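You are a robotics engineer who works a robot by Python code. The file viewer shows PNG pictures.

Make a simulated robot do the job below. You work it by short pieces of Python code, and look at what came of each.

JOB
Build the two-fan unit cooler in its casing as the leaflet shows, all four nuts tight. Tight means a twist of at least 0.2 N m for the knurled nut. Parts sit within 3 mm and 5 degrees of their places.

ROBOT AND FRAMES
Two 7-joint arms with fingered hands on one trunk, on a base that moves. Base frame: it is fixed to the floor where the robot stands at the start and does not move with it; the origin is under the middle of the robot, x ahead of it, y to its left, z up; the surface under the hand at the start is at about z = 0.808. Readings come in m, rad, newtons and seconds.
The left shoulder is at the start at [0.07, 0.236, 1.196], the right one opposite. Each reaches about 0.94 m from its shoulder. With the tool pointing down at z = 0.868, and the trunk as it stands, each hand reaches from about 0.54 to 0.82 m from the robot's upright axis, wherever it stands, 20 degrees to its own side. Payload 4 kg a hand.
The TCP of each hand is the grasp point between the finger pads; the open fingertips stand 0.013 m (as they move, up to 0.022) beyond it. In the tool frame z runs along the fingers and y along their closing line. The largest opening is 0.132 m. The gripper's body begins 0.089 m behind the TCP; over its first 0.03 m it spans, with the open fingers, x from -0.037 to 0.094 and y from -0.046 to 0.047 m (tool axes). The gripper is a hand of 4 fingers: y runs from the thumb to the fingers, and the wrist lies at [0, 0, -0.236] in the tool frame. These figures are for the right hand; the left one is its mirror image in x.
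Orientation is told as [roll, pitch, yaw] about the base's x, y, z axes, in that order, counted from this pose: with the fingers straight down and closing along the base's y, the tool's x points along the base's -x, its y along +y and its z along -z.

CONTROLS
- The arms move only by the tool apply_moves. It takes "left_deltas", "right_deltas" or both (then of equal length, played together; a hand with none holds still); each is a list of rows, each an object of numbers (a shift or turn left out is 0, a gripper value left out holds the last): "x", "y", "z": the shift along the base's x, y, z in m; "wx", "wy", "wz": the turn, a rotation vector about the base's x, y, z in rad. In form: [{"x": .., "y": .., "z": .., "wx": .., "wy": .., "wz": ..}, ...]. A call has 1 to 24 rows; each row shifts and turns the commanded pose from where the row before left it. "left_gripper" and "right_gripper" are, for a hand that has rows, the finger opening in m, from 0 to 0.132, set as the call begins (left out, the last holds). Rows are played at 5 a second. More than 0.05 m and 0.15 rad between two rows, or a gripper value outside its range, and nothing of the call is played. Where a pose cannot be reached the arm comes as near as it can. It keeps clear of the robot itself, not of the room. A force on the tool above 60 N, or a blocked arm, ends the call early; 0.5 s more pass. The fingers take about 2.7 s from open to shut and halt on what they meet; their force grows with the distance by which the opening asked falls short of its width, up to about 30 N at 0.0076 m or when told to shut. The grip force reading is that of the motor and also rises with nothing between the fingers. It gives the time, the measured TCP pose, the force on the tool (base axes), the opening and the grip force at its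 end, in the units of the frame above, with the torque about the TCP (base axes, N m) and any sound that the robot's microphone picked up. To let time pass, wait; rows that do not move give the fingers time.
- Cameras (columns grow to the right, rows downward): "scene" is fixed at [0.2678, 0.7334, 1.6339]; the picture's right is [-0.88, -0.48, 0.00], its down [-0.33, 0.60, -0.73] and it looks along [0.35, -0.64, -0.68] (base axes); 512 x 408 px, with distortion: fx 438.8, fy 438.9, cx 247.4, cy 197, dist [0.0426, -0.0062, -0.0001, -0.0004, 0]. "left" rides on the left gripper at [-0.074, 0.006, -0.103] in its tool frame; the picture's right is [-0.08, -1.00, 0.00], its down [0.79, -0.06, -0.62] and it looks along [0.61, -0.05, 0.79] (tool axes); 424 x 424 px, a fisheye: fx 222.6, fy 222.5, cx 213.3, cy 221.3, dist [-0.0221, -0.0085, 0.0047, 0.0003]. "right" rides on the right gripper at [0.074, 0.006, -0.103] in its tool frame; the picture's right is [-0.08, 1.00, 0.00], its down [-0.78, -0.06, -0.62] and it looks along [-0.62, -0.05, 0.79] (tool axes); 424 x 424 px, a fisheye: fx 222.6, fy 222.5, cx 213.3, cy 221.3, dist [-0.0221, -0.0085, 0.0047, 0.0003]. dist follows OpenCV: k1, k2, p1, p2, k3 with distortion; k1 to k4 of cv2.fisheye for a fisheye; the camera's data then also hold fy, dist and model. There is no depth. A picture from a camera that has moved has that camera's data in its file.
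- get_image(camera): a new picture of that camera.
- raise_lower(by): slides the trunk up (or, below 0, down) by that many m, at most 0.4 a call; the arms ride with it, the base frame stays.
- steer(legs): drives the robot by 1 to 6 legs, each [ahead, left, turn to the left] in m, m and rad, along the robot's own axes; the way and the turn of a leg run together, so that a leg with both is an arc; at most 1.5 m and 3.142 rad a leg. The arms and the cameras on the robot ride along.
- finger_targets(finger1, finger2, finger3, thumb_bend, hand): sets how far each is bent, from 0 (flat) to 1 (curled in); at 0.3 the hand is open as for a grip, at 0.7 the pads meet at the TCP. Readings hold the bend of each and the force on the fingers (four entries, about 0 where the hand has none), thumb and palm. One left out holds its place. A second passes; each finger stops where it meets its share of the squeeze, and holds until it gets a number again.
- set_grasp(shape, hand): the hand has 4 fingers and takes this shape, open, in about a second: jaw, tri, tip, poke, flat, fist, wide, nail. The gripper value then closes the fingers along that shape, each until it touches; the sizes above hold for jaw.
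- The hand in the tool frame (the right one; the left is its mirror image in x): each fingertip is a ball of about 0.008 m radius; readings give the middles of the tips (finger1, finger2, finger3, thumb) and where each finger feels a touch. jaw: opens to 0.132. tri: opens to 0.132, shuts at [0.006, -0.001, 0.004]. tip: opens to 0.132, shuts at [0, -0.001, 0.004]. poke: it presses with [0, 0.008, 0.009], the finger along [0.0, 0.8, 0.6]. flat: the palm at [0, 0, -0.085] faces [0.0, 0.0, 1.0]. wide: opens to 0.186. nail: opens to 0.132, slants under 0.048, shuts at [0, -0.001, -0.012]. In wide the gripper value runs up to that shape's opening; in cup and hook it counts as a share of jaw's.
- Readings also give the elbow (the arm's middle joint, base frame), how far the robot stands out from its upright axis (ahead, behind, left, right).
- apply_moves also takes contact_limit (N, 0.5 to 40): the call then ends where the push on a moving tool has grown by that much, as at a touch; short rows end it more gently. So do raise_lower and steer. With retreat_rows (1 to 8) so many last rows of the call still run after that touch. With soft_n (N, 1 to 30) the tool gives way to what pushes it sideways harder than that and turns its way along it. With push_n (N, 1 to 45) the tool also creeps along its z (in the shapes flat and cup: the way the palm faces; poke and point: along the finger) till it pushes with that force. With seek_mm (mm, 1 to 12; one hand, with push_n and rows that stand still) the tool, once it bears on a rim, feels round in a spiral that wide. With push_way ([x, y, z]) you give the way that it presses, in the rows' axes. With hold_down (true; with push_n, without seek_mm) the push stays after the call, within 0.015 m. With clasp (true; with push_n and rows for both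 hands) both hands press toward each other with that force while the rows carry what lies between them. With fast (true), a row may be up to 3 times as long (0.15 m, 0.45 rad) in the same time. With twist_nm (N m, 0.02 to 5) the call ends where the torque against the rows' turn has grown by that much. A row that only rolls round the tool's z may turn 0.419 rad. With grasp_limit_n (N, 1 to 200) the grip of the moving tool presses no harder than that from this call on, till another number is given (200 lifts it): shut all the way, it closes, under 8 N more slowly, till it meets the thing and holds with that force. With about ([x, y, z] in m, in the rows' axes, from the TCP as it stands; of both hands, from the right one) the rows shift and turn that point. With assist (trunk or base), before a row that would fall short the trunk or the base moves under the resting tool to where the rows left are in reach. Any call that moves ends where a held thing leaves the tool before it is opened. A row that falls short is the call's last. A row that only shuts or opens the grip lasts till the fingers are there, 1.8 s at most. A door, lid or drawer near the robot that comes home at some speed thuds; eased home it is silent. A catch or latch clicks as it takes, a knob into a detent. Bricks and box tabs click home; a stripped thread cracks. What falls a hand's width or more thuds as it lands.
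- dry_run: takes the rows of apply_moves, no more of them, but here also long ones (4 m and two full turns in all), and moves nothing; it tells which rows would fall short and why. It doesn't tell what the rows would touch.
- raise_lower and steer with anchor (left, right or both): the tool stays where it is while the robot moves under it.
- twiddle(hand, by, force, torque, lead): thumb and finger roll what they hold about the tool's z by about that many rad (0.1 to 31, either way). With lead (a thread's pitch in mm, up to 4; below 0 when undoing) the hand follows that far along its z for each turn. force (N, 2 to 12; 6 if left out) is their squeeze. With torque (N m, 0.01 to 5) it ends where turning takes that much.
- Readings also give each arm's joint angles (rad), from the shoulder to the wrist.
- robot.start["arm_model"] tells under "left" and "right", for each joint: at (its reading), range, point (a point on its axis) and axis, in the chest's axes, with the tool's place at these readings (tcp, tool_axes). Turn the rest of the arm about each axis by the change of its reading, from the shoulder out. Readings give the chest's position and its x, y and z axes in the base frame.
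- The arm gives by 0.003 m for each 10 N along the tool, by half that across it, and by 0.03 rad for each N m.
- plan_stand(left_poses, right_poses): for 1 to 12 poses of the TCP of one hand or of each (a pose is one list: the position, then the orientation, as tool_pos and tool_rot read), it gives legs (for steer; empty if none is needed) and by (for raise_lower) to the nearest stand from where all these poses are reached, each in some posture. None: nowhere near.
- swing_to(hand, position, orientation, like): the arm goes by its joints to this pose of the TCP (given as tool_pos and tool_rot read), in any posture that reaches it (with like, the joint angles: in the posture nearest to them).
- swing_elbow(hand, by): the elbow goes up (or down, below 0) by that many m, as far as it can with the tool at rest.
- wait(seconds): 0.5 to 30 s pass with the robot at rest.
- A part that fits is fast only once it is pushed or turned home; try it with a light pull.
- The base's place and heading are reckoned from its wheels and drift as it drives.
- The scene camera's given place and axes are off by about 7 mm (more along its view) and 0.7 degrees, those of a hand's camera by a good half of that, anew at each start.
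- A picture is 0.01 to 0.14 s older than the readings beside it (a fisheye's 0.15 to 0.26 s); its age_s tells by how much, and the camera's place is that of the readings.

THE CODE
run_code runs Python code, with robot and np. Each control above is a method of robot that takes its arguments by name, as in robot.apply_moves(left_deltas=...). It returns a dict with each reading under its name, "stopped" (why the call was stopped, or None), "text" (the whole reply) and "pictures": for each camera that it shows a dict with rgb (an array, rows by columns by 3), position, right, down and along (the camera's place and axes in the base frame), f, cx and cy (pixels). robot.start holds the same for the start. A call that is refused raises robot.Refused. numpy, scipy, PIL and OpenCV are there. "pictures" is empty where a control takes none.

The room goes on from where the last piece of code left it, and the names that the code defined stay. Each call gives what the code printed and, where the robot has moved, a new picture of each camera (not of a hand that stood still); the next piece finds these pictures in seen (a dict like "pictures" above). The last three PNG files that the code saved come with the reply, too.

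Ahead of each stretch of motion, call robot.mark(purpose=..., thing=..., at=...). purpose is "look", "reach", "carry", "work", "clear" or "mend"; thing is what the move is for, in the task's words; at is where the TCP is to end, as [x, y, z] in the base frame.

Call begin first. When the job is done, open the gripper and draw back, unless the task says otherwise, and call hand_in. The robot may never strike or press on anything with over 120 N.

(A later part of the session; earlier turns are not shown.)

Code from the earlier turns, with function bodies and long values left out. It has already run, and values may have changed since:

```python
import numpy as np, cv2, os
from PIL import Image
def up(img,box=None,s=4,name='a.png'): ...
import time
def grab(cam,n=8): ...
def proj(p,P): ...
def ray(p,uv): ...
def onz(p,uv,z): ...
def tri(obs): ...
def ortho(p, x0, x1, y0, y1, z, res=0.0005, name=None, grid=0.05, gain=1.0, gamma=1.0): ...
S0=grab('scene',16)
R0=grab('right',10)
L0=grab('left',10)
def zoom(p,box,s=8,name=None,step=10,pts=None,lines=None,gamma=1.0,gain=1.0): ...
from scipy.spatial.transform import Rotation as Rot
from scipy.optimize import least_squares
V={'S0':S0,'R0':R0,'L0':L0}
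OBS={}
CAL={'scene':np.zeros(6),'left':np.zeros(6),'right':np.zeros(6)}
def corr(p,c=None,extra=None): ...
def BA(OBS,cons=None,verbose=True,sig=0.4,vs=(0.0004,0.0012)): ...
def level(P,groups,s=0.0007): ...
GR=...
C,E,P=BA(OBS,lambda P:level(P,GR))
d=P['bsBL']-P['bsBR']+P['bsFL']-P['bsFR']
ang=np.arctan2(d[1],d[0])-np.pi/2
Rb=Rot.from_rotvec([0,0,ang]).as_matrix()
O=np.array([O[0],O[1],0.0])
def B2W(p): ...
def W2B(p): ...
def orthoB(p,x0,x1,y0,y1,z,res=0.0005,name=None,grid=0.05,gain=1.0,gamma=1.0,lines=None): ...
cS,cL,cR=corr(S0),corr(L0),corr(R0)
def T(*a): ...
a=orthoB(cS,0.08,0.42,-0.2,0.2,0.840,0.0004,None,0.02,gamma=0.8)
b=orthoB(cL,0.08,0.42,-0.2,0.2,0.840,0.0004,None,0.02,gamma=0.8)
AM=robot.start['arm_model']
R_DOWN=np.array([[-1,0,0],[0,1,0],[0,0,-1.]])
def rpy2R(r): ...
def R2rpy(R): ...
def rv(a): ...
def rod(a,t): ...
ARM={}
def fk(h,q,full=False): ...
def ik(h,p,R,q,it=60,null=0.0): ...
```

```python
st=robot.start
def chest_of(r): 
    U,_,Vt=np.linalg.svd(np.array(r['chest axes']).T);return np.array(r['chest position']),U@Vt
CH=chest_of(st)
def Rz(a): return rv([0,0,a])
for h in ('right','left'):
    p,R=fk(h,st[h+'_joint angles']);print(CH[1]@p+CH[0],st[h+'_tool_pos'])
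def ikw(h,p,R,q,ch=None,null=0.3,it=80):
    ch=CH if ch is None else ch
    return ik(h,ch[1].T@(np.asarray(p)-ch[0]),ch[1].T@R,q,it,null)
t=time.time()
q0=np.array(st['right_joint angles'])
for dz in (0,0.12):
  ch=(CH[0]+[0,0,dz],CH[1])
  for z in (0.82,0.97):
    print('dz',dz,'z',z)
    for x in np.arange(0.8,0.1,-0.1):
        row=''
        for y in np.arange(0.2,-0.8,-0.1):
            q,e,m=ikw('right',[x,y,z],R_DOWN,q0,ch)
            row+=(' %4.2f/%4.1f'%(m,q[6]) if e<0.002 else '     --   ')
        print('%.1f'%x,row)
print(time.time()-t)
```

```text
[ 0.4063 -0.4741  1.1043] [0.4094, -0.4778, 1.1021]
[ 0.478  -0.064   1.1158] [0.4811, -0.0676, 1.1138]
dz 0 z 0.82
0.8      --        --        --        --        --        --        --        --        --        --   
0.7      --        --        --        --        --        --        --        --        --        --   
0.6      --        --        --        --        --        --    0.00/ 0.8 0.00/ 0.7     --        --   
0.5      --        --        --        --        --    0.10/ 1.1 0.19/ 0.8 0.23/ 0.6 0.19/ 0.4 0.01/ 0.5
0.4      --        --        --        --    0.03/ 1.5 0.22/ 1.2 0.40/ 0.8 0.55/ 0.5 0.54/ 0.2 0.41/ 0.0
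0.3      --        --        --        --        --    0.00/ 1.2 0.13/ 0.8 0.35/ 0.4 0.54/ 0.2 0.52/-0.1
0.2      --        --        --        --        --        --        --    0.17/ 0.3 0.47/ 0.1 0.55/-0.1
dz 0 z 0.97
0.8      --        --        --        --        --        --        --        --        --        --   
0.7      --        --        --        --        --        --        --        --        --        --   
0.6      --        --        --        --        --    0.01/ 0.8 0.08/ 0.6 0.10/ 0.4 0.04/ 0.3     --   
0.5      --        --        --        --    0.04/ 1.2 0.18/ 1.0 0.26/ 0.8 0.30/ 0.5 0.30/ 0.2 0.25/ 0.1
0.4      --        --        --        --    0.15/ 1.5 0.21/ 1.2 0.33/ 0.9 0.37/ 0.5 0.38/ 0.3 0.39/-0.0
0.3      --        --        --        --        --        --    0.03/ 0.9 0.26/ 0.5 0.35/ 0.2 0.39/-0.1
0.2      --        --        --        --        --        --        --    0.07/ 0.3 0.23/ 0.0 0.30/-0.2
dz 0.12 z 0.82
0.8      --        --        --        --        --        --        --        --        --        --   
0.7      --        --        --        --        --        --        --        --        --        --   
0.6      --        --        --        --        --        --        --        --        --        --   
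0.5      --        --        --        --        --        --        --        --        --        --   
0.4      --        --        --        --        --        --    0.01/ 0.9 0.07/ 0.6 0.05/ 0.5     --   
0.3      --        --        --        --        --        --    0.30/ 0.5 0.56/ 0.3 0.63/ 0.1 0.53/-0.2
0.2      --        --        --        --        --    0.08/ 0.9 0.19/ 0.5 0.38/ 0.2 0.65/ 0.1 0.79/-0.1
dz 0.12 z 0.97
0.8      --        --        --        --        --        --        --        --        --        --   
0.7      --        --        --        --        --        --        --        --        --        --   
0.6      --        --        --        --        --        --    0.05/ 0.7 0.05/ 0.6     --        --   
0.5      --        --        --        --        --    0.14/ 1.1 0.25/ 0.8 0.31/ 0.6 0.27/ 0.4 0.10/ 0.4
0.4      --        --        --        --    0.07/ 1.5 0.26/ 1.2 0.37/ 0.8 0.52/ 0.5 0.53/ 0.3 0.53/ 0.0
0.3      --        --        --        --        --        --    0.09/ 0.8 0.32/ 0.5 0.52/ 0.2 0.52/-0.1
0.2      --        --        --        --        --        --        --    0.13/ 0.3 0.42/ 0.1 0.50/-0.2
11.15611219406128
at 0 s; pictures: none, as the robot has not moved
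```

```python
def fkv(h,Q):
    A=ARM[h];n=len(Q);R=np.tile(np.eye(3),(n,1,1));t=np.zeros((n,3));pts=[];axs=[]
    for i in range(7):
        pts.append(R@A['pt'][i]+t);axs.append(R@A['ax'][i])
        a=A['ax'][i];K=np.array([[0,-a[2],a[1]],[a[2],0,-a[0]],[-a[1],a[0],0]]);d=(Q[:,i]-A['q0'][i])[:,None,None]
        Ri=np.eye(3)+np.sin(d)*K+(1-np.cos(d))*(K@K)
        t=np.einsum('nij,nj->ni',R,A['pt'][i]-Ri@A['pt'][i])+t;R=R@Ri
    return R@A['tcp']+t,R@A['R'],np.stack(pts,1),np.stack(axs,1)
def ikall(h,p,R,ch,n=150,it=50,seed=0):
    p=ch[1].T@(np.asarray(p)-ch[0]);R=ch[1].T@R
    lim=ARM[h]['lim'];rng=np.random.default_rng(seed);Q=rng.uniform(lim[:,0],lim[:,1],(n,7))
    for k in range(it):
        pp,RR,pts,axs=fkv(h,Q)
        e=np.concatenate([p-pp,0.3*Rot.from_matrix(R@RR.transpose(0,2,1)).as_rotvec()],1)
        J=np.concatenate([np.cross(axs,pp[:,None]-pts),0.3*axs],2).transpose(0,2,1)
        w=np.ones((n,7))
        for rep in range(2):
            Jw=J*w[:,None];dq=np.einsum('nji,nj->ni',Jw,np.linalg.solve(Jw@Jw.transpose(0,2,1)+2e-4*np.eye(6),e[...,None])[...,0])
            w[(Q+dq<lim[:,0])|(Q+dq>lim[:,1])]=0
        dq*=np.minimum(1,0.5/np.abs(dq).max(1,keepdims=True).clip(1e-9));Q=np.clip(Q+dq,lim[:,0],lim[:,1])
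    ok=np.linalg.norm(e,axis=1)<0.001
    Q=Q[ok];m=np.minimum(Q-lim[:,0],lim[:,1]-Q).min(1) if len(Q) else np.zeros(0)
    el=pts[ok][:,3]@ch[1].T+ch[0]
    return Q,m,el
for p in ([0.558,0.024,0.82],[0.72,-0.27,0.82],[0.5,-0.2,0.82],[0.5,-0.2,0.97],[0.4,-0.5,0.82]):
    Q,m,el=ikall('right',p,R_DOWN,CH,400)
    print(p,len(Q))
    o=np.argsort(el[:,2]) if len(Q) else []
    for i in o[::max(1,len(Q)//10)]: print('  ',Q[i].round(2),'m %.2f'%m[i],el[i].round(2))
```

```text
[0.558, 0.024, 0.82] 62
   [ 1.49  0.04 -1.65  1.18 -1.47 -0.04  1.14] m 0.00 [ 0.42 -0.22  1.17]
   [ 1.52  0.04 -1.7   1.19 -1.43 -0.    1.16] m 0.03 [ 0.42 -0.22  1.17]
   [ 1.53  0.04 -1.72  1.2  -1.41  0.02  1.17] m 0.05 [ 0.42 -0.22  1.18]
   [ 1.59  0.03 -1.83  1.23 -1.34  0.11  1.21] m 0.13 [ 0.42 -0.21  1.2 ]
   [ 1.62  0.02 -1.87  1.24 -1.3   0.14  1.23] m 0.17 [ 0.42 -0.21  1.2 ]
   [ 1.66  0.01 -1.93  1.26 -1.25  0.19  1.26] m 0.21 [ 0.42 -0.21  1.21]
   [ 1.75 -0.02 -2.1   1.31 -1.1   0.31  1.35] m 0.37 [ 0.41 -0.2   1.24]
   [ 1.82 -0.06 -2.21  1.34 -0.98  0.38  1.43] m 0.34 [ 0.41 -0.19  1.26]
   [ 1.85 -0.08 -2.27  1.35 -0.91  0.42  1.47] m 0.30 [ 0.41 -0.18  1.27]
   [ 1.9  -0.11 -2.35  1.38 -0.81  0.46  1.54] m 0.22 [ 0.4  -0.17  1.28]
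   [ 2.01 -0.22 -2.57  1.42 -0.51  0.56  1.73] m 0.00 [ 0.39 -0.14  1.31]
[0.72, -0.27, 0.82] 167
   [ 0.91  0.04  0.02  0.88  0.05 -1.79 -1.67] m 0.21 [ 0.36 -0.25  1.01]
   [ 1.01  0.07  0.2   0.7  -0.79 -1.75 -0.96] m 0.25 [ 0.38 -0.27  1.04]
   [ 1.1  -0.02 -0.1   0.52  1.03 -1.66 -2.53] m 0.34 [ 0.39 -0.22  1.07]
   [ 1.32  0.17 -0.23  0.13 -1.16 -1.28 -0.54] m 0.10 [ 0.41 -0.29  1.14]
   [ 1.55  0.06 -2.49  0.33 -1.14  0.84  0.47] m 0.08 [ 0.42 -0.24  1.16]
   [ 1.55  0.06 -2.49  0.34 -1.14  0.84  0.48] m 0.08 [ 0.42 -0.24  1.16]
   [ 1.56  0.07 -2.49  0.35 -1.13  0.83  0.49] m 0.08 [ 0.42 -0.24  1.17]
   [1.58 0.02 2.48 0.42 1.1  0.81 2.51] m 0.08 [ 0.42 -0.26  1.17]
   [ 1.62  0.12 -2.52  0.52 -1.03  0.81  0.61] m 0.05 [ 0.42 -0.26  1.19]
   [ 1.65  0.13 -2.56  0.58 -0.96  0.82  0.68] m 0.01 [ 0.42 -0.26  1.2 ]
   [ 1.65  0.13 -2.57  0.59 -0.95  0.82  0.7 ] m 0.00 [ 0.42 -0.26  1.2 ]
[0.5, -0.2, 0.82] 56
   [ 1.48  0.71 -1.63  1.8  -1.47 -0.1   1.09] m 0.00 [ 0.35 -0.44  1.17]
   [ 1.5   0.71 -1.67  1.81 -1.45 -0.09  1.09] m 0.02 [ 0.35 -0.44  1.17]
   [ 1.56  0.7  -1.75  1.81 -1.39 -0.05  1.11] m 0.07 [ 0.35 -0.44  1.19]
   [ 1.57  0.7  -1.77  1.82 -1.38 -0.05  1.11] m 0.09 [ 0.36 -0.44  1.19]
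   [ 1.63  0.69 -1.85  1.83 -1.33 -0.02  1.13] m 0.14 [ 0.36 -0.43  1.2 ]
   [ 1.67  0.68 -1.9   1.83 -1.29  0.    1.14] m 0.18 [ 0.36 -0.43  1.21]
   [ 1.72  0.67 -1.99  1.84 -1.23  0.03  1.16] m 0.24 [ 0.36 -0.43  1.23]
   [ 1.76  0.65 -2.05  1.85 -1.19  0.05  1.17] m 0.28 [ 0.36 -0.42  1.24]
   [ 1.84  0.62 -2.16  1.86 -1.1   0.09  1.2 ] m 0.37 [ 0.36 -0.41  1.26]
   [ 1.92  0.57 -2.28  1.87 -1.    0.13  1.24] m 0.29 [ 0.36 -0.4   1.28]
   [ 1.99  0.52 -2.39  1.88 -0.9   0.17  1.28] m 0.17 [ 0.37 -0.39  1.3 ]
   [ 2.08  0.42 -2.56  1.9  -0.72  0.22  1.34] m 0.01 [ 0.37 -0.36  1.33]
[0.5, -0.2, 0.97] 89
   [ 1.98  0.69 -1.85  1.9  -1.46  0.29  1.18] m 0.00 [ 0.34 -0.43  1.3 ]
   [ 2.    0.69 -1.87  1.9  -1.44  0.3   1.18] m 0.02 [ 0.34 -0.43  1.31]
   [ 2.02  0.68 -1.91  1.9  -1.42  0.31  1.19] m 0.05 [ 0.33 -0.43  1.31]
   [-1.09  2.46  1.2   1.91 -1.39  0.33  1.19] m 0.06 [ 0.33 -0.43  1.32]
   [-1.04  2.48  1.12  1.92 -1.33  0.35  1.2 ] m 0.09 [ 0.33 -0.43  1.33]
   [-1.02  2.49  1.09  1.92 -1.3   0.36  1.21] m 0.08 [ 0.33 -0.42  1.34]
   [ 2.16  0.64 -2.1   1.93 -1.27  0.38  1.22] m 0.20 [ 0.32 -0.42  1.35]
   [ 2.2   0.62 -2.16  1.93 -1.21  0.4   1.24] m 0.26 [ 0.32 -0.42  1.36]
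   [-0.9   2.54  0.92  1.94 -1.16  0.42  1.25] m 0.02 [ 0.32 -0.41  1.37]
   [-0.86  2.57  0.86  1.95 -1.1   0.44  1.27] m 0.00 [ 0.31 -0.4   1.38]
   [ 2.34  0.53 -2.37  1.96 -1.01  0.47  1.29] m 0.20 [ 0.31 -0.39  1.39]
   [ 2.46  0.42 -2.57  1.98 -0.78  0.53  1.37] m 0.00 [ 0.3  -0.36  1.43]
[0.4, -0.5, 0.82] 151
   [ 0.89  1.46 -1.02  1.84 -1.47 -0.1   0.35] m 0.00 [ 0.13 -0.58  1.17]
   [ 1.15  1.47 -1.31  1.84 -1.43 -0.08  0.36] m 0.04 [ 0.13 -0.58  1.18]
   [ 1.95  1.46 -2.18  1.86 -1.33 -0.03  0.39] m 0.14 [ 0.14 -0.58  1.2 ]
   [-0.94  1.72  0.66  1.87 -1.28  0.    0.4 ] m 0.19 [ 0.14 -0.58  1.22]
   [ 1.69 -0.09  1.9   1.87  1.23  0.02  1.37] m 0.23 [ 0.42 -0.23  1.23]
   [ 1.76 -0.06  1.98  1.89  1.14  0.07  1.34] m 0.33 [ 0.41 -0.24  1.25]
   [-0.62  1.86  0.19  1.89 -1.08  0.09  0.47] m 0.39 [ 0.16 -0.57  1.26]
   [-0.58  1.96  0.06  1.91 -0.95  0.14  0.51] m 0.52 [ 0.17 -0.55  1.29]
   [2.   0.07 2.23 1.92 0.79 0.19 1.22] m 0.33 [ 0.39 -0.28  1.32]
   [-0.61  2.27 -0.21  1.94 -0.54  0.25  0.67] m 0.29 [ 0.22 -0.5   1.36]
   [-0.69  2.49 -0.37  1.96 -0.22  0.29  0.8 ] m 0.07 [ 0.26 -0.45  1.39]
at 0 s; pictures: none, as the robot has not moved
```

```python
def RB(yaw=0,tilt=(0,0,0)):
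    # tool orientation: yaw (deg) in the bench frame, then tilt (rotvec, deg, bench axes)
    return Rb@rv(np.radians(tilt))@Rz(np.radians(yaw))@R_DOWN
KP=[('right','plug pick',(-0.065,-0.545,0.82),90),('right','drain',(0,0.185,0.825),90),('right','drain hi',(0,0.185,0.97),90),
('right','heater',(0.323,0.013,0.825),90),('left','heater',(0.323,0.013,0.825),90),('right','heater pl',(0,0.013,0.82),90),
('right','tab',(0.242,-0.137,0.852),0),('left','tab',(0.15,0.137,0.852),180),('right','tab pl',(0.046,-0.137,0.86),0),('left','tab pl',(-0.046,0.137,0.86),180),
('right','s1',(0,-0.29,0.85),0),('right','FR',(-0.06,-0.179,0.87),0),('right','FR hi',(-0.06,-0.179,1.0),0),('right','FL',(-0.06,0.179,0.87),0),('right','FL hi',(-0.06,0.179,1.0),0),('right','BL',(0.06,0.179,0.87),0),('right','BL hi',(0.06,0.179,1.0),0),
('right','n1',(-0.06,-0.29,0.82),0),('right','g2',(0.2,-0.54,0.82),0),('left','brk',(0.196,0.4535,0.82),90),('left','brk pl',(0,0,0.87),90),('left','cov',(0,0.457,0.87),0),('left','cov hi',(0,0,1.02),0)]
def stand(X,Y,hd,dz):
    Rr=Rb@Rz(np.radians(hd));return (B2W([X,Y,1.195+dz]),Rr)
def best1(h,p,R,ch):
    Q,m,el=ikall(h,p,R,ch,60,40)
    b=(-1,None)
    seeds=[q for q in Q if q[2]<0 and q[4]<0.3 and q[0]>0.8][:2]+[[1.8,0.6,-2.1,1.7,-1.1,0.1,0]]
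    for q in seeds:
        q2,e,mm=ikw(h,p,R,q,ch)
        mm=np.minimum(q2-ARM[h]['lim'][:,0],ARM[h]['lim'][:,1]-q2)[:6].min()
        if e<0.001 and mm>b[0]: b=(mm,q2)
    return b
cands=[(-0.40,0,0,0),(-0.40,-0.05,0,0),(-0.44,0,0,0),(-0.44,-0.05,0,0),(-0.40,-0.05,0,-0.08),(-0.40,-0.08,10,0),(-0.47,-0.05,0,0)]
print(cands)
for h,n,p,y in KP:
    row=''
    for c in cands:
        m,q=best1(h,B2W(p),RB(y),stand(*c))
        row+=('  %4.2f q2 %5.2f q4 %4.2f'%(m,q[1],q[3]) if q is not None else '          --           ')
    print('%-5s %-9s'%(h,n),row)
```

```text
[(-0.4, 0, 0, 0), (-0.4, -0.05, 0, 0), (-0.44, 0, 0, 0), (-0.44, -0.05, 0, 0), (-0.4, -0.05, 0, -0.08), (-0.4, -0.08, 10, 0), (-0.47, -0.05, 0, 0)]
right plug pick   0.18 q2  1.68 q4 1.91  0.17 q2  1.66 q4 2.05  0.09 q2  1.56 q4 1.79  0.10 q2  1.52 q4 1.93          --             0.31 q2  1.92 q4 2.20  0.15 q2  1.43 q4 1.84
right drain       0.04 q2 -0.36 q4 1.38          --             0.03 q2 -0.37 q4 1.23          --                     --             0.01 q2 -0.39 q4 1.20          --           
right drain hi    0.08 q2 -0.32 q4 1.49          --             0.05 q2 -0.35 q4 1.35          --                     --             0.03 q2 -0.37 q4 1.33          --           
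right heater              --                     --                     --                     --                     --             0.16 q2 -0.25 q4 0.35          --           
left  heater              --             0.22 q2 -0.18 q4 0.42          --                     --             0.22 q2 -0.19 q4 0.36          --                     --           
right heater pl   0.44 q2  0.08 q4 1.93  0.35 q2 -0.05 q4 1.81  0.43 q2  0.08 q4 1.80  0.35 q2 -0.05 q4 1.68  0.37 q2 -0.03 q4 1.88  0.44 q2  0.05 q4 1.88  0.35 q2 -0.06 q4 1.57
right tab         0.35 q2  0.21 q4 1.16  0.35 q2  0.10 q4 1.09  0.31 q2  0.08 q4 0.84  0.30 q2 -0.05 q4 0.73  0.32 q2  0.09 q4 1.14  0.35 q2  0.33 q4 1.30  0.27 q2 -0.13 q4 0.42
left  tab         0.38 q2  0.38 q4 1.64  0.36 q2  0.50 q4 1.67  0.37 q2  0.31 q4 1.45  0.36 q2  0.43 q4 1.48  0.34 q2  0.49 q4 1.71  0.38 q2  0.29 q4 1.48  0.35 q2  0.36 q4 1.32
right tab pl      0.39 q2  0.50 q4 2.06  0.42 q2  0.36 q4 2.00  0.39 q2  0.47 q4 1.91  0.42 q2  0.33 q4 1.86  0.42 q2  0.37 q4 2.05  0.39 q2  0.50 q4 2.11  0.41 q2  0.31 q4 1.74
left  tab pl      0.15 q2  0.52 q4 2.36  0.11 q2  0.70 q4 2.40  0.28 q2  0.52 q4 2.23  0.25 q2  0.68 q4 2.27  0.06 q2  0.71 q4 2.45  0.24 q2  0.57 q4 2.27  0.35 q2  0.66 q4 2.16
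right s1          0.25 q2  1.01 q4 2.23  0.27 q2  0.86 q4 2.24  0.28 q2  0.94 q4 2.09  0.32 q2  0.81 q4 2.10  0.21 q2  0.85 q4 2.30  0.14 q2  1.04 q4 2.38  0.33 q2  0.76 q4 1.99
right FR          0.06 q2  0.69 q4 2.45  0.10 q2  0.50 q4 2.41  0.19 q2  0.68 q4 2.32  0.23 q2  0.51 q4 2.28  0.06 q2  0.55 q4 2.45  0.01 q2  0.59 q4 2.51  0.33 q2  0.50 q4 2.18
right FR hi       0.02 q2  0.73 q4 2.49  0.07 q2  0.58 q4 2.45  0.16 q2  0.69 q4 2.36  0.20 q2  0.55 q4 2.32  0.14 q2  0.61 q4 2.37          --             0.30 q2  0.52 q4 2.21
right FL          0.06 q2 -0.34 q4 1.64          --             0.07 q2 -0.33 q4 1.53          --                     --             0.02 q2 -0.38 q4 1.45          --           
right FL hi       0.12 q2 -0.29 q4 1.69          --             0.11 q2 -0.29 q4 1.58          --             0.00 q2 -0.40 q4 1.45  0.06 q2 -0.34 q4 1.51          --           
right BL          0.04 q2 -0.36 q4 1.24          --             0.00 q2 -0.40 q4 1.05          --                     --             0.02 q2 -0.39 q4 1.08          --           
right BL hi       0.06 q2 -0.35 q4 1.30          --             0.00 q2 -0.40 q4 1.12          --                     --             0.02 q2 -0.38 q4 1.15          --           
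right n1          0.13 q2  1.11 q4 2.38  0.11 q2  0.92 q4 2.40  0.26 q2  1.05 q4 2.25  0.24 q2  0.88 q4 2.27  0.02 q2  0.92 q4 2.50          --             0.32 q2  0.85 q4 2.17
right g2          0.27 q2  0.78 q4 0.83  0.29 q2  0.80 q4 1.03  0.09 q2  0.52 q4 0.40  0.27 q2  0.62 q4 0.69  0.19 q2  0.80 q4 1.08  0.25 q2  1.12 q4 1.28  0.38 q2  0.44 q4 0.48
left  brk         0.29 q2  0.81 q4 1.17  0.28 q2  0.82 q4 1.02  0.29 q2  0.65 q4 0.90  0.27 q2  0.63 q4 0.69  0.19 q2  0.81 q4 1.08  0.25 q2  0.40 q4 0.53  0.01 q2  0.42 q4 0.35
left  brk pl      0.46 q2  0.11 q4 2.00  0.41 q2  0.25 q4 2.10  0.45 q2  0.11 q4 1.88  0.44 q2  0.25 q4 1.97  0.37 q2  0.28 q4 2.14  0.45 q2  0.14 q4 2.00  0.43 q2  0.23 q4 1.87
left  cov         0.05 q2  1.39 q4 2.00  0.00 q2  1.46 q4 1.87  0.12 q2  1.27 q4 1.87  0.09 q2  1.32 q4 1.75          --             0.19 q2  1.13 q4 1.70  0.14 q2  1.23 q4 1.65
left  cov hi      0.49 q2  0.16 q4 2.03  0.39 q2  0.30 q4 2.12  0.49 q2  0.14 q4 1.90  0.47 q2  0.26 q4 1.99  0.42 q2  0.31 q4 2.04  0.49 q2  0.18 q4 2.02  0.44 q2  0.24 q4 1.88
at 0 s; pictures: none, as the robot has not moved
```

```python
def ikv(h,p,R,Q,it=60,null=0.25):
    lim=ARM[h]['lim'].copy();Q=Q.copy();n=len(Q)
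    for k in range(it):
        pp,RR,pts,axs=fkv(h,Q)
        E=R@RR.transpose(0,2,1)
        e=np.concatenate([p-pp,0.3*Rot.from_matrix(E).as_rotvec()],1)
        J=np.concatenate([np.cross(axs,pp[:,None]-pts),0.3*axs],2).transpose(0,2,1)
        g=np.exp(-(Q-lim[:,0])/0.12)-np.exp(-(lim[:,1]-Q)/0.12);g[:,6]=0
        g=g/np.maximum(np.abs(g).max(1,keepdims=True),0.02)*null*0.3*max(0,1-k/(it-8))
        w=np.ones((n,7))
        for rep in range(2):
            Jw=J*w[:,None];gw=g*w
            dq=gw+np.einsum('nji,nj->ni',Jw,np.linalg.solve(Jw@Jw.transpose(0,2,1)+1e-4*np.eye(6),(e-np.einsum('nij,nj->ni',Jw,gw))[...,None])[...,0])
            w[(Q+dq<lim[:,0])|(Q+dq>lim[:,1])]=0
        dq*=np.minimum(1,0.3/np.abs(dq).max(1,keepdims=True).clip(1e-9));Q=np.clip(Q+dq,lim[:,0],lim[:,1])
    err=np.linalg.norm(e,axis=1)
    m=np.minimum(Q-lim[:,0],lim[:,1]-Q)[:,:6].min(1)
    return Q,np.where(err<0.001,m,-err*10)
import itertools
ST=list(itertools.product([-0.38,-0.40,-0.42,-0.44,-0.46,-0.48],[-0.12,-0.08,-0.04,0,0.04],[0,6,12,18,24],[-0.04,0.03,0.10]))
chs=[stand(*s) for s in ST];Pc=np.array([c[0] for c in chs]);Rc=np.array([c[1] for c in chs])
RES={}
t=time.time()
for h,n,p,y in KP:
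    pp=np.einsum('nji,nj->ni',Rc,B2W(p)-Pc);RR=Rc.transpose(0,2,1)@RB(y)
    Q0=np.tile([1.8,0.6,-2.1,1.7,-1.1,0.1,(1.1-np.radians(y))*1 if h=='right' else -1.1+np.radians(y)],(len(ST),1))
    Q,m=ikv(h,pp,RR,Q0);RES[(h,n)]=m.reshape(-1,3).max(1)
print(time.time()-t)
RES[('x','heater')]=np.maximum(RES.pop(('right','heater')),RES.pop(('left','heater')))
keys=list(RES);Mx=np.array([RES[k] for k in keys]);S3=[s[:3] for s in ST[::3]]
print([k[1] for k in keys])
for excl in ([],['heater']):
    sel=[i for i,k in enumerate(keys) if k[1] not in excl]
    o=np.argsort(-Mx[sel].min(0))[:8]
    for i in o: print(S3[i],'%.2f'%Mx[sel,i].min(),Mx[:,i].round(2))
    print()
print(W2B([0,0,0]))
```

```text
5.285959959030151
['plug pick', 'drain', 'drain hi', 'heater pl', 'tab', 'tab', 'tab pl', 'tab pl', 's1', 'FR', 'FR hi', 'FL', 'FL hi', 'BL', 'BL hi', 'n1', 'g2', 'brk', 'brk pl', 'cov', 'cov hi', 'heater']
(-0.46, 0.04, 12) -0.35 [ 0.7   0.39  0.4   0.42  0.38  0.23  0.37  0.48  0.33  0.24  0.08  0.4   0.44  0.39  0.39  0.4   0.   -0.1   0.18  0.37  0.19 -0.35]
(-0.44, 0.04, 6) -0.38 [ 0.46  0.27  0.29  0.44  0.38  0.39  0.39  0.44  0.35  0.25  0.09  0.29  0.34  0.27  0.27  0.39  0.01  0.36  0.3   0.35  0.33 -0.38]
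(-0.48, 0.04, 12) -0.42 [ 0.52  0.39  0.39  0.43  0.36  0.15  0.38  0.47  0.34  0.3   0.13  0.4   0.43  0.38  0.38  0.4  -0.22 -0.33  0.16  0.38  0.16 -0.42]
(-0.46, 0.04, 6) -0.46 [ 0.44  0.27  0.28  0.43  0.36  0.37  0.39  0.45  0.35  0.31  0.16  0.29  0.33  0.25  0.25  0.39 -0.25  0.26  0.29  0.35  0.31 -0.46]
(-0.48, 0, 12) -0.51 [ 0.51  0.28  0.29  0.43  0.36  0.25  0.39  0.45  0.35  0.31  0.16  0.31  0.33  0.26  0.26  0.39  0.03 -0.39  0.25  0.37  0.26 -0.51]
(-0.48, -0.04, 18) -0.52 [ 0.7   0.3   0.31  0.43  0.37  0.11  0.38  0.45  0.33  0.25  0.1   0.32  0.33  0.3   0.3   0.35  0.42 -0.52  0.23  0.37  0.24 -0.43]
(-0.42, -0.04, 0) -0.57 [ 0.41 -0.52 -0.57  0.38  0.36  0.41  0.42  0.34  0.38  0.3   0.15 -0.05  0.01 -0.57 -0.55  0.37  0.4   0.4   0.46  0.29  0.46 -0.42]
(-0.42, 0.04, 0) -0.60 [ 0.43  0.16  0.19  0.46  0.37  0.41  0.4   0.41  0.36  0.26  0.11  0.19  0.24  0.16  0.16  0.39  0.04  0.41  0.42  0.31  0.46 -0.6 ]

(-0.44, 0, 6) 0.10 [ 0.45  0.17  0.19  0.45  0.37  0.4   0.4   0.42  0.35  0.26  0.1   0.19  0.23  0.16  0.16  0.37  0.31  0.31  0.4   0.34  0.43 -0.63]
(-0.46, 0, 6) 0.08 [ 0.44  0.16  0.17  0.45  0.35  0.39  0.4   0.42  0.36  0.32  0.17  0.2   0.23  0.14  0.14  0.39  0.08  0.12  0.39  0.35  0.4  -0.77]
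(-0.42, 0.04, 0) 0.04 [ 0.43  0.16  0.19  0.46  0.37  0.41  0.4   0.41  0.36  0.26  0.11  0.19  0.24  0.16  0.16  0.39  0.04  0.41  0.42  0.31  0.46 -0.6 ]
(-0.42, 0, 0) 0.04 [ 0.42  0.05  0.08  0.47  0.37  0.41  0.41  0.37  0.37  0.27  0.12  0.09  0.13  0.04  0.04  0.38  0.31  0.4   0.48  0.3   0.5  -0.62]
(-0.44, -0.04, 6) 0.02 [ 0.44  0.05  0.06  0.46  0.37  0.4   0.41  0.4   0.36  0.28  0.13  0.09  0.12  0.02  0.02  0.36  0.41  0.19  0.47  0.34  0.49 -0.75]
(-0.44, 0.04, 6) 0.01 [ 0.46  0.27  0.29  0.44  0.38  0.39  0.39  0.44  0.35  0.25  0.09  0.29  0.34  0.27  0.27  0.39  0.01  0.36  0.3   0.35  0.33 -0.38]
(-0.44, 0, 0) 0.01 [ 0.41  0.04  0.06  0.46  0.35  0.41  0.41  0.4   0.37  0.33  0.18  0.09  0.13  0.01  0.01  0.39  0.1   0.39  0.47  0.31  0.49 -0.99]
(-0.46, 0.04, 12) -0.10 [ 0.7   0.39  0.4   0.42  0.38  0.23  0.37  0.48  0.33  0.24  0.08  0.4   0.44  0.39  0.39  0.4   0.   -0.1   0.18  0.37  0.19 -0.35]

[-0.4996 -0.0657  0.    ]
at 0 s; pictures: none, as the robot has not moved
```

```python
def pose(p,R): return [float(v) for v in list(B2W(p))+list(R2rpy(R))]
rp=[pose(p,RB(y)) for h,n,p,y in KP if h=='right' and n in('plug pick','drain','heater','heater pl','tab','tab pl','FR','FR hi','BL','BL hi','g2','n1')]
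lp=[pose(p,RB(y)) for h,n,p,y in KP if h=='left' and n!='heater']
r=robot.plan_stand(left_poses=lp,right_poses=rp);print(r['text'])
r=robot.plan_stand(right_poses=rp[:4]);print(r['text'])
ST=list(itertools.product([-0.36,-0.38,-0.40,-0.42,-0.44],[-0.08,-0.04,0,0.04],[0,4,8,12,16],[-0.10,-0.04,0.03,0.10,0.17,0.24]))
chs=[stand(*s) for s in ST];Pc=np.array([c[0] for c in chs]);Rc=np.array([c[1] for c in chs])
RES={};ARG={}
for h,n,p,y in KP:
    pp=np.einsum('nji,nj->ni',Rc,B2W(p)-Pc);RR=Rc.transpose(0,2,1)@RB(y)
    Q0=np.tile([1.8,0.6,-2.1,1.7,-1.1,0.1,(1.1-np.radians(y))*1 if h=='right' else -1.1+np.radians(y)],(len(ST),1))
    Q,m=ikv(h,pp,RR,Q0);RES[(h,n)]=m.reshape(-1,6).max(1);ARG[(h,n)]=m.reshape(-1,6)
keys=list(RES);Mx=np.array([RES[k] for k in keys]);S3=[s[:3] for s in ST[::6]]
print([k[1] for k in keys])
sel=[i for i,k in enumerate(keys) if k!=('left','heater')]
o=np.argsort(-Mx[sel].min(0))[:8]
for i in o: print(S3[i],'%.2f'%Mx[sel,i].min(),Mx[:,i].round(2))
for k in keys: print(k,ARG[k][o[0]].round(2))
```

```text
legs: None
by: None
legs: [[0.15, -0.075, 0.0]]
by: -0.1
['plug pick', 'drain', 'drain hi', 'heater', 'heater', 'heater pl', 'tab', 'tab', 'tab pl', 'tab pl', 's1', 'FR', 'FR hi', 'FL', 'FL hi', 'BL', 'BL hi', 'n1', 'g2', 'brk', 'brk pl', 'cov', 'cov hi']
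(-0.36, 0.04, 0) 0.12 [ 0.73  0.18  0.24  0.14 -0.13  0.45  0.48  0.47  0.48  0.43  0.59  0.45  0.12  0.2   0.29  0.2   0.21  0.63  0.41  0.59  0.45  0.6   0.49]
(-0.38, 0.04, 4) 0.11 [ 0.82  0.25  0.3   0.11 -0.94  0.47  0.49  0.46  0.5   0.43  0.61  0.46  0.13  0.26  0.34  0.27  0.27  0.64  0.41  0.52  0.38  0.56  0.42]
(-0.4, 0, 12) 0.11 [ 0.98  0.29  0.32  0.13 -1.68  0.48  0.5   0.41  0.5   0.44  0.64  0.44  0.11  0.3   0.35  0.31  0.31  0.59  0.55  0.38  0.34  0.53  0.38]
(-0.38, 0, 8) 0.10 [ 0.95  0.22  0.25  0.16 -0.97  0.46  0.49  0.46  0.49  0.44  0.61  0.43  0.1   0.23  0.29  0.24  0.24  0.58  0.53  0.47  0.41  0.55  0.46]
(-0.42, 0, 16) 0.09 [ 0.8   0.37  0.39  0.09 -3.32  0.5   0.51  0.32  0.52  0.45  0.66  0.44  0.1   0.37  0.42  0.39  0.39  0.61  0.54  0.1   0.25  0.51  0.28]
(-0.36, 0, 4) 0.09 [ 0.81  0.14  0.19  0.19 -0.16  0.45  0.48  0.47  0.48  0.44  0.59  0.43  0.09  0.15  0.23  0.17  0.18  0.57  0.52  0.57  0.42  0.59  0.46]
(-0.4, 0.04, 12) 0.07 [ 0.99  0.39  0.43  0.26 -3.13  0.49  0.51  0.38  0.52  0.43  0.67  0.43  0.07  0.39  0.45  0.42  0.42  0.63  0.43  0.39  0.24  0.52  0.28]
(-0.4, 0.04, 8) 0.07 [ 0.8   0.32  0.36  0.07 -1.87  0.48  0.49  0.41  0.51  0.44  0.64  0.46  0.14  0.33  0.4   0.34  0.34  0.65  0.42  0.46  0.31  0.53  0.35]
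('right', 'plug pick') [0.27 0.09 0.42 0.51 0.69 0.73]
('right', 'drain') [0.18 0.16 0.14 0.13 0.13 0.11]
('right', 'drain hi') [0.24 0.21 0.18 0.16 0.14 0.13]
('right', 'heater') [ 0.13  0.14  0.03 -0.2  -0.38 -0.79]
('left', 'heater') [-0.13 -0.14 -0.38 -0.49 -0.9  -1.1 ]
('right', 'heater pl') [0.29 0.33 0.43 0.42 0.42 0.45]
('right', 'tab') [0.32 0.34 0.37 0.4  0.44 0.48]
('left', 'tab') [0.4  0.41 0.41 0.42 0.44 0.47]
('right', 'tab pl') [0.24 0.26 0.32 0.39 0.43 0.48]
('left', 'tab pl') [-1.88 -1.79  0.13  0.25  0.39  0.43]
('right', 's1') [0.08 0.12 0.23 0.34 0.46 0.59]
('right', 'FR') [-2.61 -2.16 -1.71  0.1   0.25  0.45]
('right', 'FR hi') [-2.24 -3.27 -2.61 -2.1  -1.68  0.12]
('right', 'FL') [0.2  0.16 0.13 0.12 0.12 0.14]
('right', 'FL hi') [0.29 0.25 0.2  0.15 0.12 0.12]
('right', 'BL') [0.2  0.19 0.17 0.16 0.14 0.11]
('right', 'BL hi') [0.21 0.21 0.2  0.19 0.17 0.16]
('right', 'n1') [-1.74 -1.97  0.03  0.26  0.43  0.63]
('right', 'g2') [ 0.13  0.22  0.31  0.41  0.37 -0.14]
('left', 'brk') [0.2  0.26 0.34 0.42 0.5  0.59]
('left', 'brk pl') [0.45 0.41 0.38 0.37 0.37 0.39]
('left', 'cov') [-0.55 -0.05  0.05  0.27  0.44  0.6 ]
('left', 'cov hi') [0.41 0.49 0.45 0.41 0.38 0.37]
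at 0 s; pictures: scene
```

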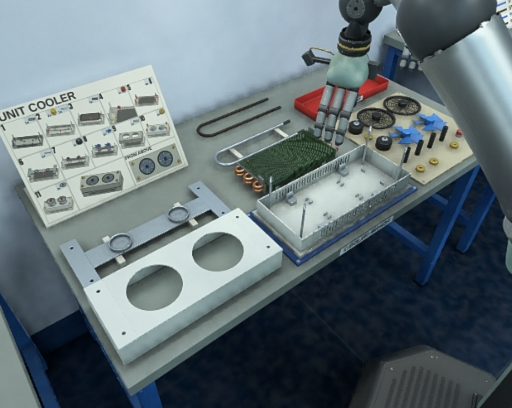

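```python
last=dict(robot.start)
def upd(r):
    global last
    last.update({k:v for k,v in r.items() if k not in('pictures',)})
    return r
def cur(h): return np.array(last[h+'_tool_pos']),rpy2R(last[h+'_tool_rot'])
def show(r,hs=('right','left')):
    print('t',r.get('time'),'stopped:',r.get('stopped'))
    for h in hs:
        if h+'_tool_pos' not in last: continue
        p,R=cur(h);Rr=Rb.T@R@R_DOWN.T
        print(' ',h,'B',W2B(p),'rpyB',np.degrees(Rot.from_matrix(Rr).as_euler('xyz')).round(2),'F',last.get(h+'_ft_force'),'T',last.get(h+'_torque'),'open',last.get(h+'_opening'),'gf',last.get(h+'_gripper_force'))
        print('     q',last.get(h+'_joint angles'),'bend',last.get(h+'_bend'),'ff',last.get(h+'_finger forces'))
    std={'time','stopped','text','pictures'}
    ex=[l for l in r.get('text','').split('\n') if not any(l.startswith(k) for k in('left_tool','right_tool','left_ft','right_ft','left_torque','right_torque','left_open','right_open','left_grip','right_grip','left_shape','right_shape','left_bend','right_bend','left_finger','right_finger','left_joint','right_joint','left_elbow','right_elbow','time','stands out','chest axes','robot x','chest pos','trunk travel'))]
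    if ex: print('  |',' | '.join(ex)[:900])
robot.mark(purpose='reach',thing='yellow drain plug',at=[0.199,-0.615,0.82])
r=upd(robot.finger_targets(hand='right',finger1=1.0,finger3=1.0,finger2=0.55,thumb_bend=0.55))
print(r['text'])
p=grab('right',6);p['cam']='right'
zoom(p,(0,0,424,424),3,'a.png',step=20,gamma=0.7)
```

```text
time: 2.0
left_tool_pos: [0.4796, -0.0673, 1.114]
left_tool_rot: [0.001, 0.001, 0.002]
left_ft_force: [0.1, 0.1, 0.8]
left_mean force: [-0.16, 0.06, 0.11]
left_torque: [0.02, 0.01, 0.0]
left_opening: 0.1318
left_gripper_force: 0.1
left_shape: jaw
left_bend: [0.3, 0.3, 0.3, 0.3]
left_finger forces: [0.0, 0.0, 0.1, 0.0, 0.0, 0.0]
left_fingertips: [[-0.0232, 0.0741, 0.0046], [-0.0003, 0.0745, 0.0045], [0.0228, 0.074, 0.0049], [0.0001, -0.076, 0.0032]]
left_joint angles: [2.384, -0.044, -1.934, 1.48, -1.253, 0.845, -1.634]
left_elbow: [0.3153, 0.1926, 1.4386]
right_tool_pos: [0.4075, -0.4761, 1.105]
right_tool_rot: [0.001, 0.0, -0.001]
right_ft_force: [-0.7, 0.1, -0.9]
right_mean force: [0.14, -0.21, -0.19]
right_torque: [0.02, 0.01, -0.01]
right_opening: 0.018
right_gripper_force: 0.1
right_shape: fingers
right_bend: [0.83, 0.55, 0.83, 0.55]
right_finger forces: [0.0, 0.0, 0.0, 0.0, 0.0, 0.0]
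right_fingertips: [[0.0228, -0.0166, -0.0117], [0.0006, 0.033, 0.005], [-0.0234, -0.0165, -0.0106], [-0.0008, -0.0345, 0.0026]]
right_joint angles: [-0.051, 2.246, 0.175, 1.88, -1.429, 0.668, 0.438]
right_elbow: [0.1143, -0.5023, 1.4145]
trunk travel left (down, up): [-0.675, 0.265]
robot x, y, heading: [-0.0001, 0.0014, 0.002]
stands out: [0.58, 0.288, 0.296, 0.588]
chest position: [0.0035, -0.0015, 1.195]
chest axes: [[1.0, 0.0, -0.0028], [0.0, 1.0, 0.0019], [0.0028, -0.0019, 1.0]]
at 2 s; pictures: scene, right, a.png
```

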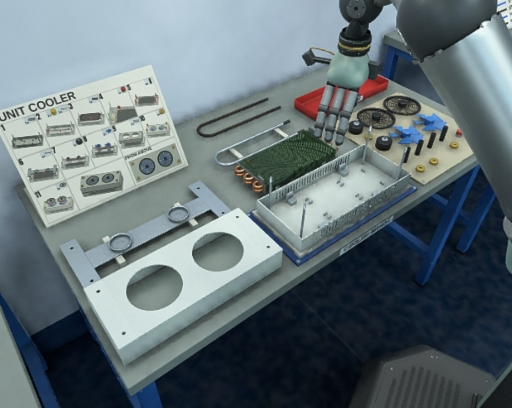

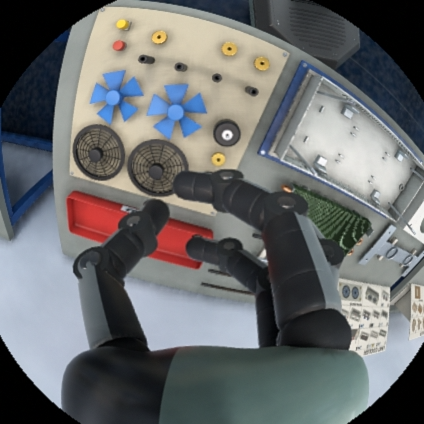

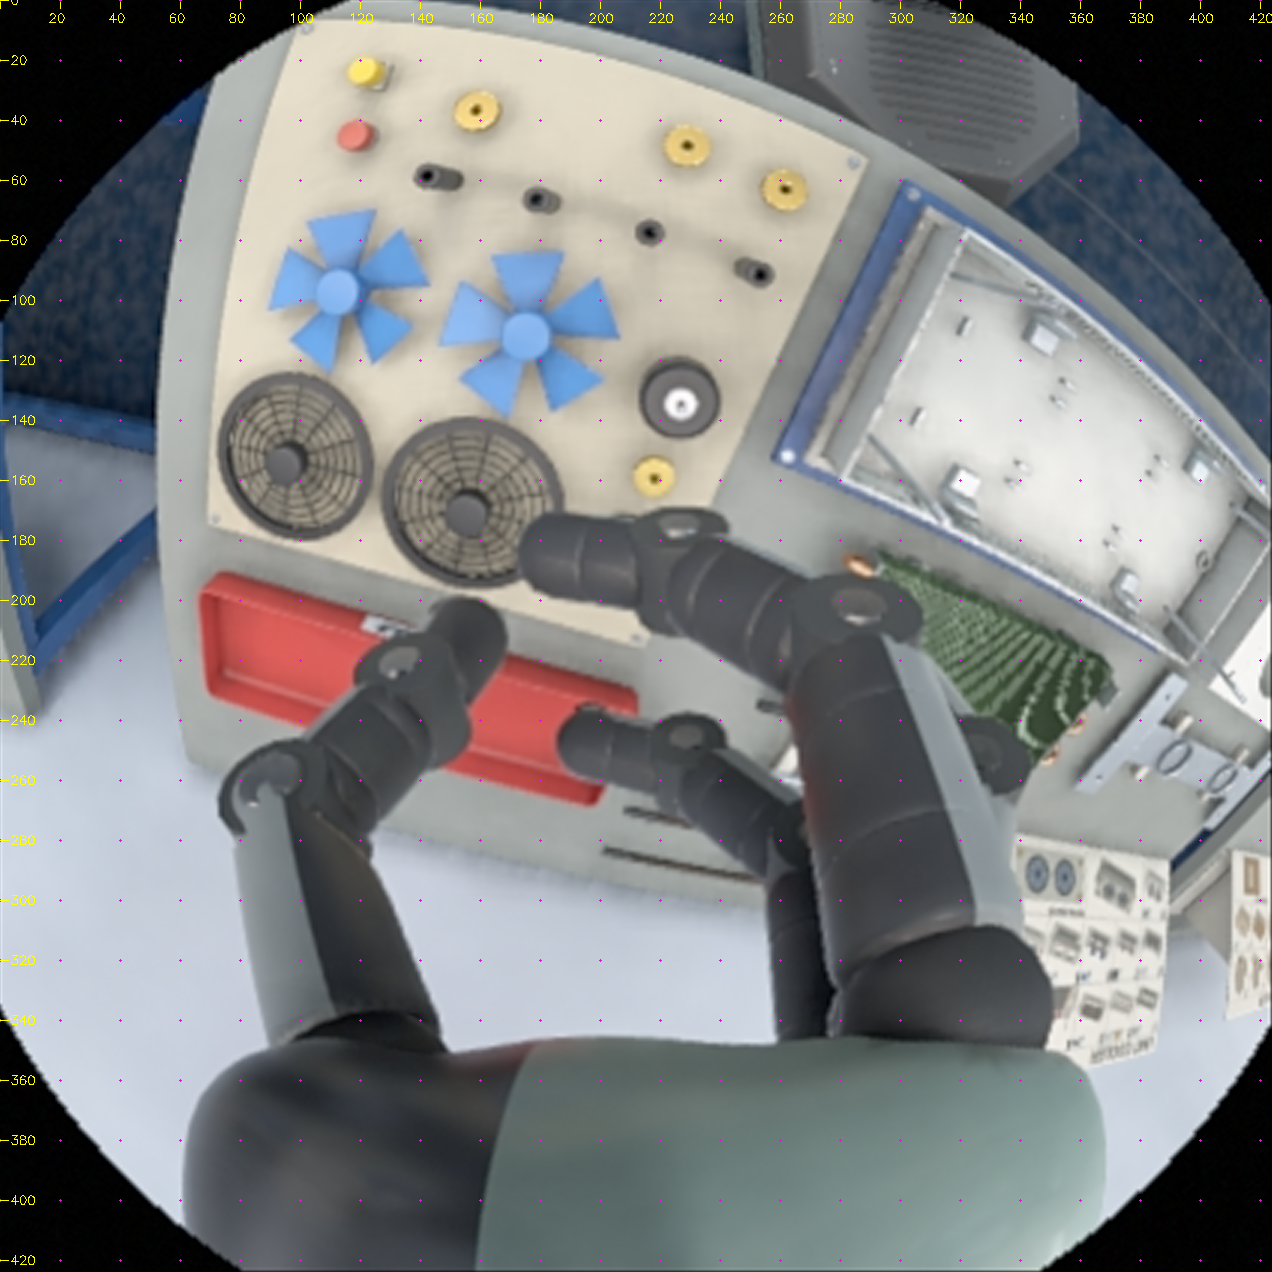

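```python
r=robot.get_image(camera='right');print(r['text']);print(r.keys())
def tool_of(r,h): return np.array(r[h+'_tool_pos']),rpy2R(r[h+'_tool_rot'])
pp,RR=cur('right')
def in_tool(p,pp,RR):
    q=dict(p);q['position']=RR.T@(np.asarray(p['position'])-pp)
    for k in('right','down','along'): q[k]=RR.T@p[k]
    return q
pt=in_tool(p,pp,RR);print(pt['position'],pt['right'],pt['down'],pt['along'])
print(proj(pt,last['right_fingertips']))
def onx(p,uv,x):
    d=ray(p,uv);o=p['position'];return o+d*((x-o[0])/d[:,0])[:,None]
print(onx(pt,[(227,175),(286,201)],0.023+0.009), onx(pt,[(229,245)],-0.023+0.009),onx(pt,[(133,220),(88,261)],0.009),onx(pt,[(322,250)],0.009))
print(onx(pt,[(225,186),(281,212),(305,325)],0.023))
```

```text
taken
dict_keys(['stopped', 'text', 'taken', 'pictures'])
[ 0.0744  0.0066 -0.1007] [-0.0773  0.997  -0.0024] [-0.7866 -0.0625 -0.6144] [-0.6127 -0.0456  0.789 ]
[[172.1024 194.4627]
 [267.5013 206.7446]
 [187.2249 259.4962]
 [153.9211 218.3948]]
[[ 0.032   0.0095 -0.0143]
 [ 0.032   0.0292 -0.0371]] [[-0.014   0.0089 -0.0097]] [[ 0.009  -0.0411 -0.011 ]
 [ 0.009  -0.0569 -0.0406]] [[ 0.009   0.0478 -0.0409]]
[[ 0.023   0.0084 -0.0078]
 [ 0.023   0.0297 -0.0312]
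 [ 0.023   0.0257 -0.0791]]
at 2 s; pictures: none, as the robot has not moved
```

```python
r=upd(robot.wait(seconds=0.5));show(r,('right',));print(r['right_fingertips'])
p=grab('right',6);p['cam']='right'
pp,RR=cur('right');pt=in_tool(p,pp,RR)
zoom(p,(60,140,360,360),4,'a.png',step=20,gamma=0.7,pts=proj(pt,last['right_fingertips']))
```

```text
t 2.6 stopped: None
  right B [ 0.0675 -0.3327  1.105 ] rpyB [ 0.06  0.   24.17] F [0.2, -0.3, 0.0] T [0.0, 0.0, 0.03] open 0.0207 gf 0.0
     q [-0.052, 2.246, 0.175, 1.88, -1.429, 0.668, 0.438] bend [0.88, 0.55, 0.88, 0.55] ff [0.0, 0.0, 0.1, 0.0, 0.0, 0.0]
  | left_mean force: [0.35, 0.06, 0.05] | right_mean force: [0.28, -0.11, 0.01]
[[0.023, -0.0206, -0.0202], [0.0006, 0.033, 0.005], [-0.0232, -0.0203, -0.02], [-0.0002, -0.0343, 0.0039]]
at 3 s; pictures: scene, a.png
```

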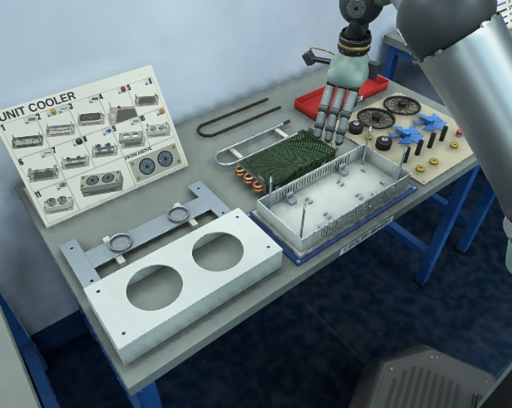

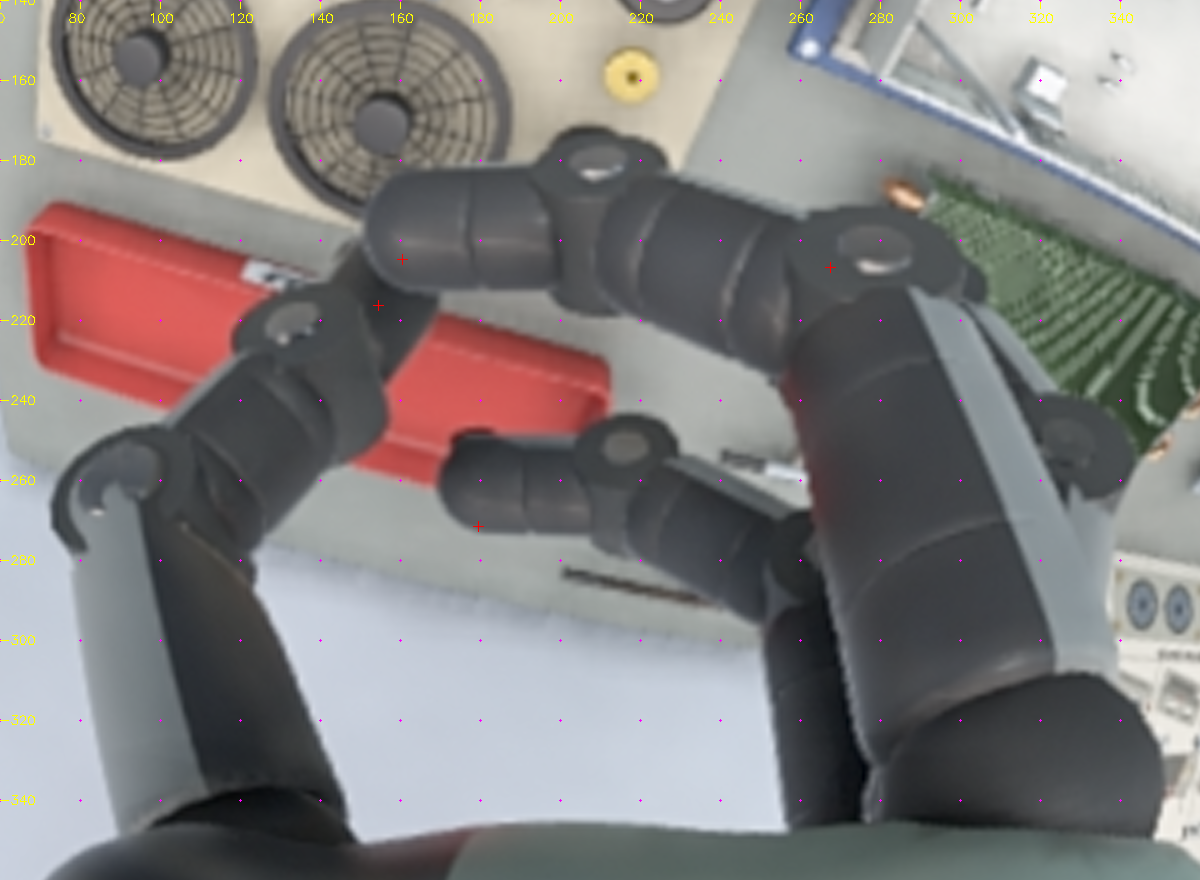

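```python
r=upd(robot.wait(seconds=1.8));show(r,('right',));print(r['right_fingertips'])
p=grab('right',6);p['cam']='right'
pp,RR=cur('right');pt=in_tool(p,pp,RR)
zoom(p,(60,140,360,360),4,'a.png',step=20,gamma=0.7,pts=proj(pt,last['right_fingertips']))
```

```text
t 4.4 stopped: None
  right B [ 0.0675 -0.3327  1.1049] rpyB [ 0.06  0.   24.17] F [-0.3, 0.4, 0.1] T [-0.01, -0.01, 0.0] open 0.0331 gf 0.0
     q [-0.052, 2.246, 0.175, 1.88, -1.429, 0.668, 0.438] bend [1.0, 0.55, 1.0, 0.43] ff [0.0, 0.0, 0.0, 0.0, 0.0, 0.1]
  | left_mean force: [0.15, -0.2, 0.25] | right_mean force: [-0.17, -0.08, 0.08]
[[0.0226, -0.0227, -0.0437], [0.0006, 0.033, 0.005], [-0.0227, -0.0231, -0.0438], [0.0, -0.0257, -0.0027]]
at 4 s; pictures: scene, right, a.png
```

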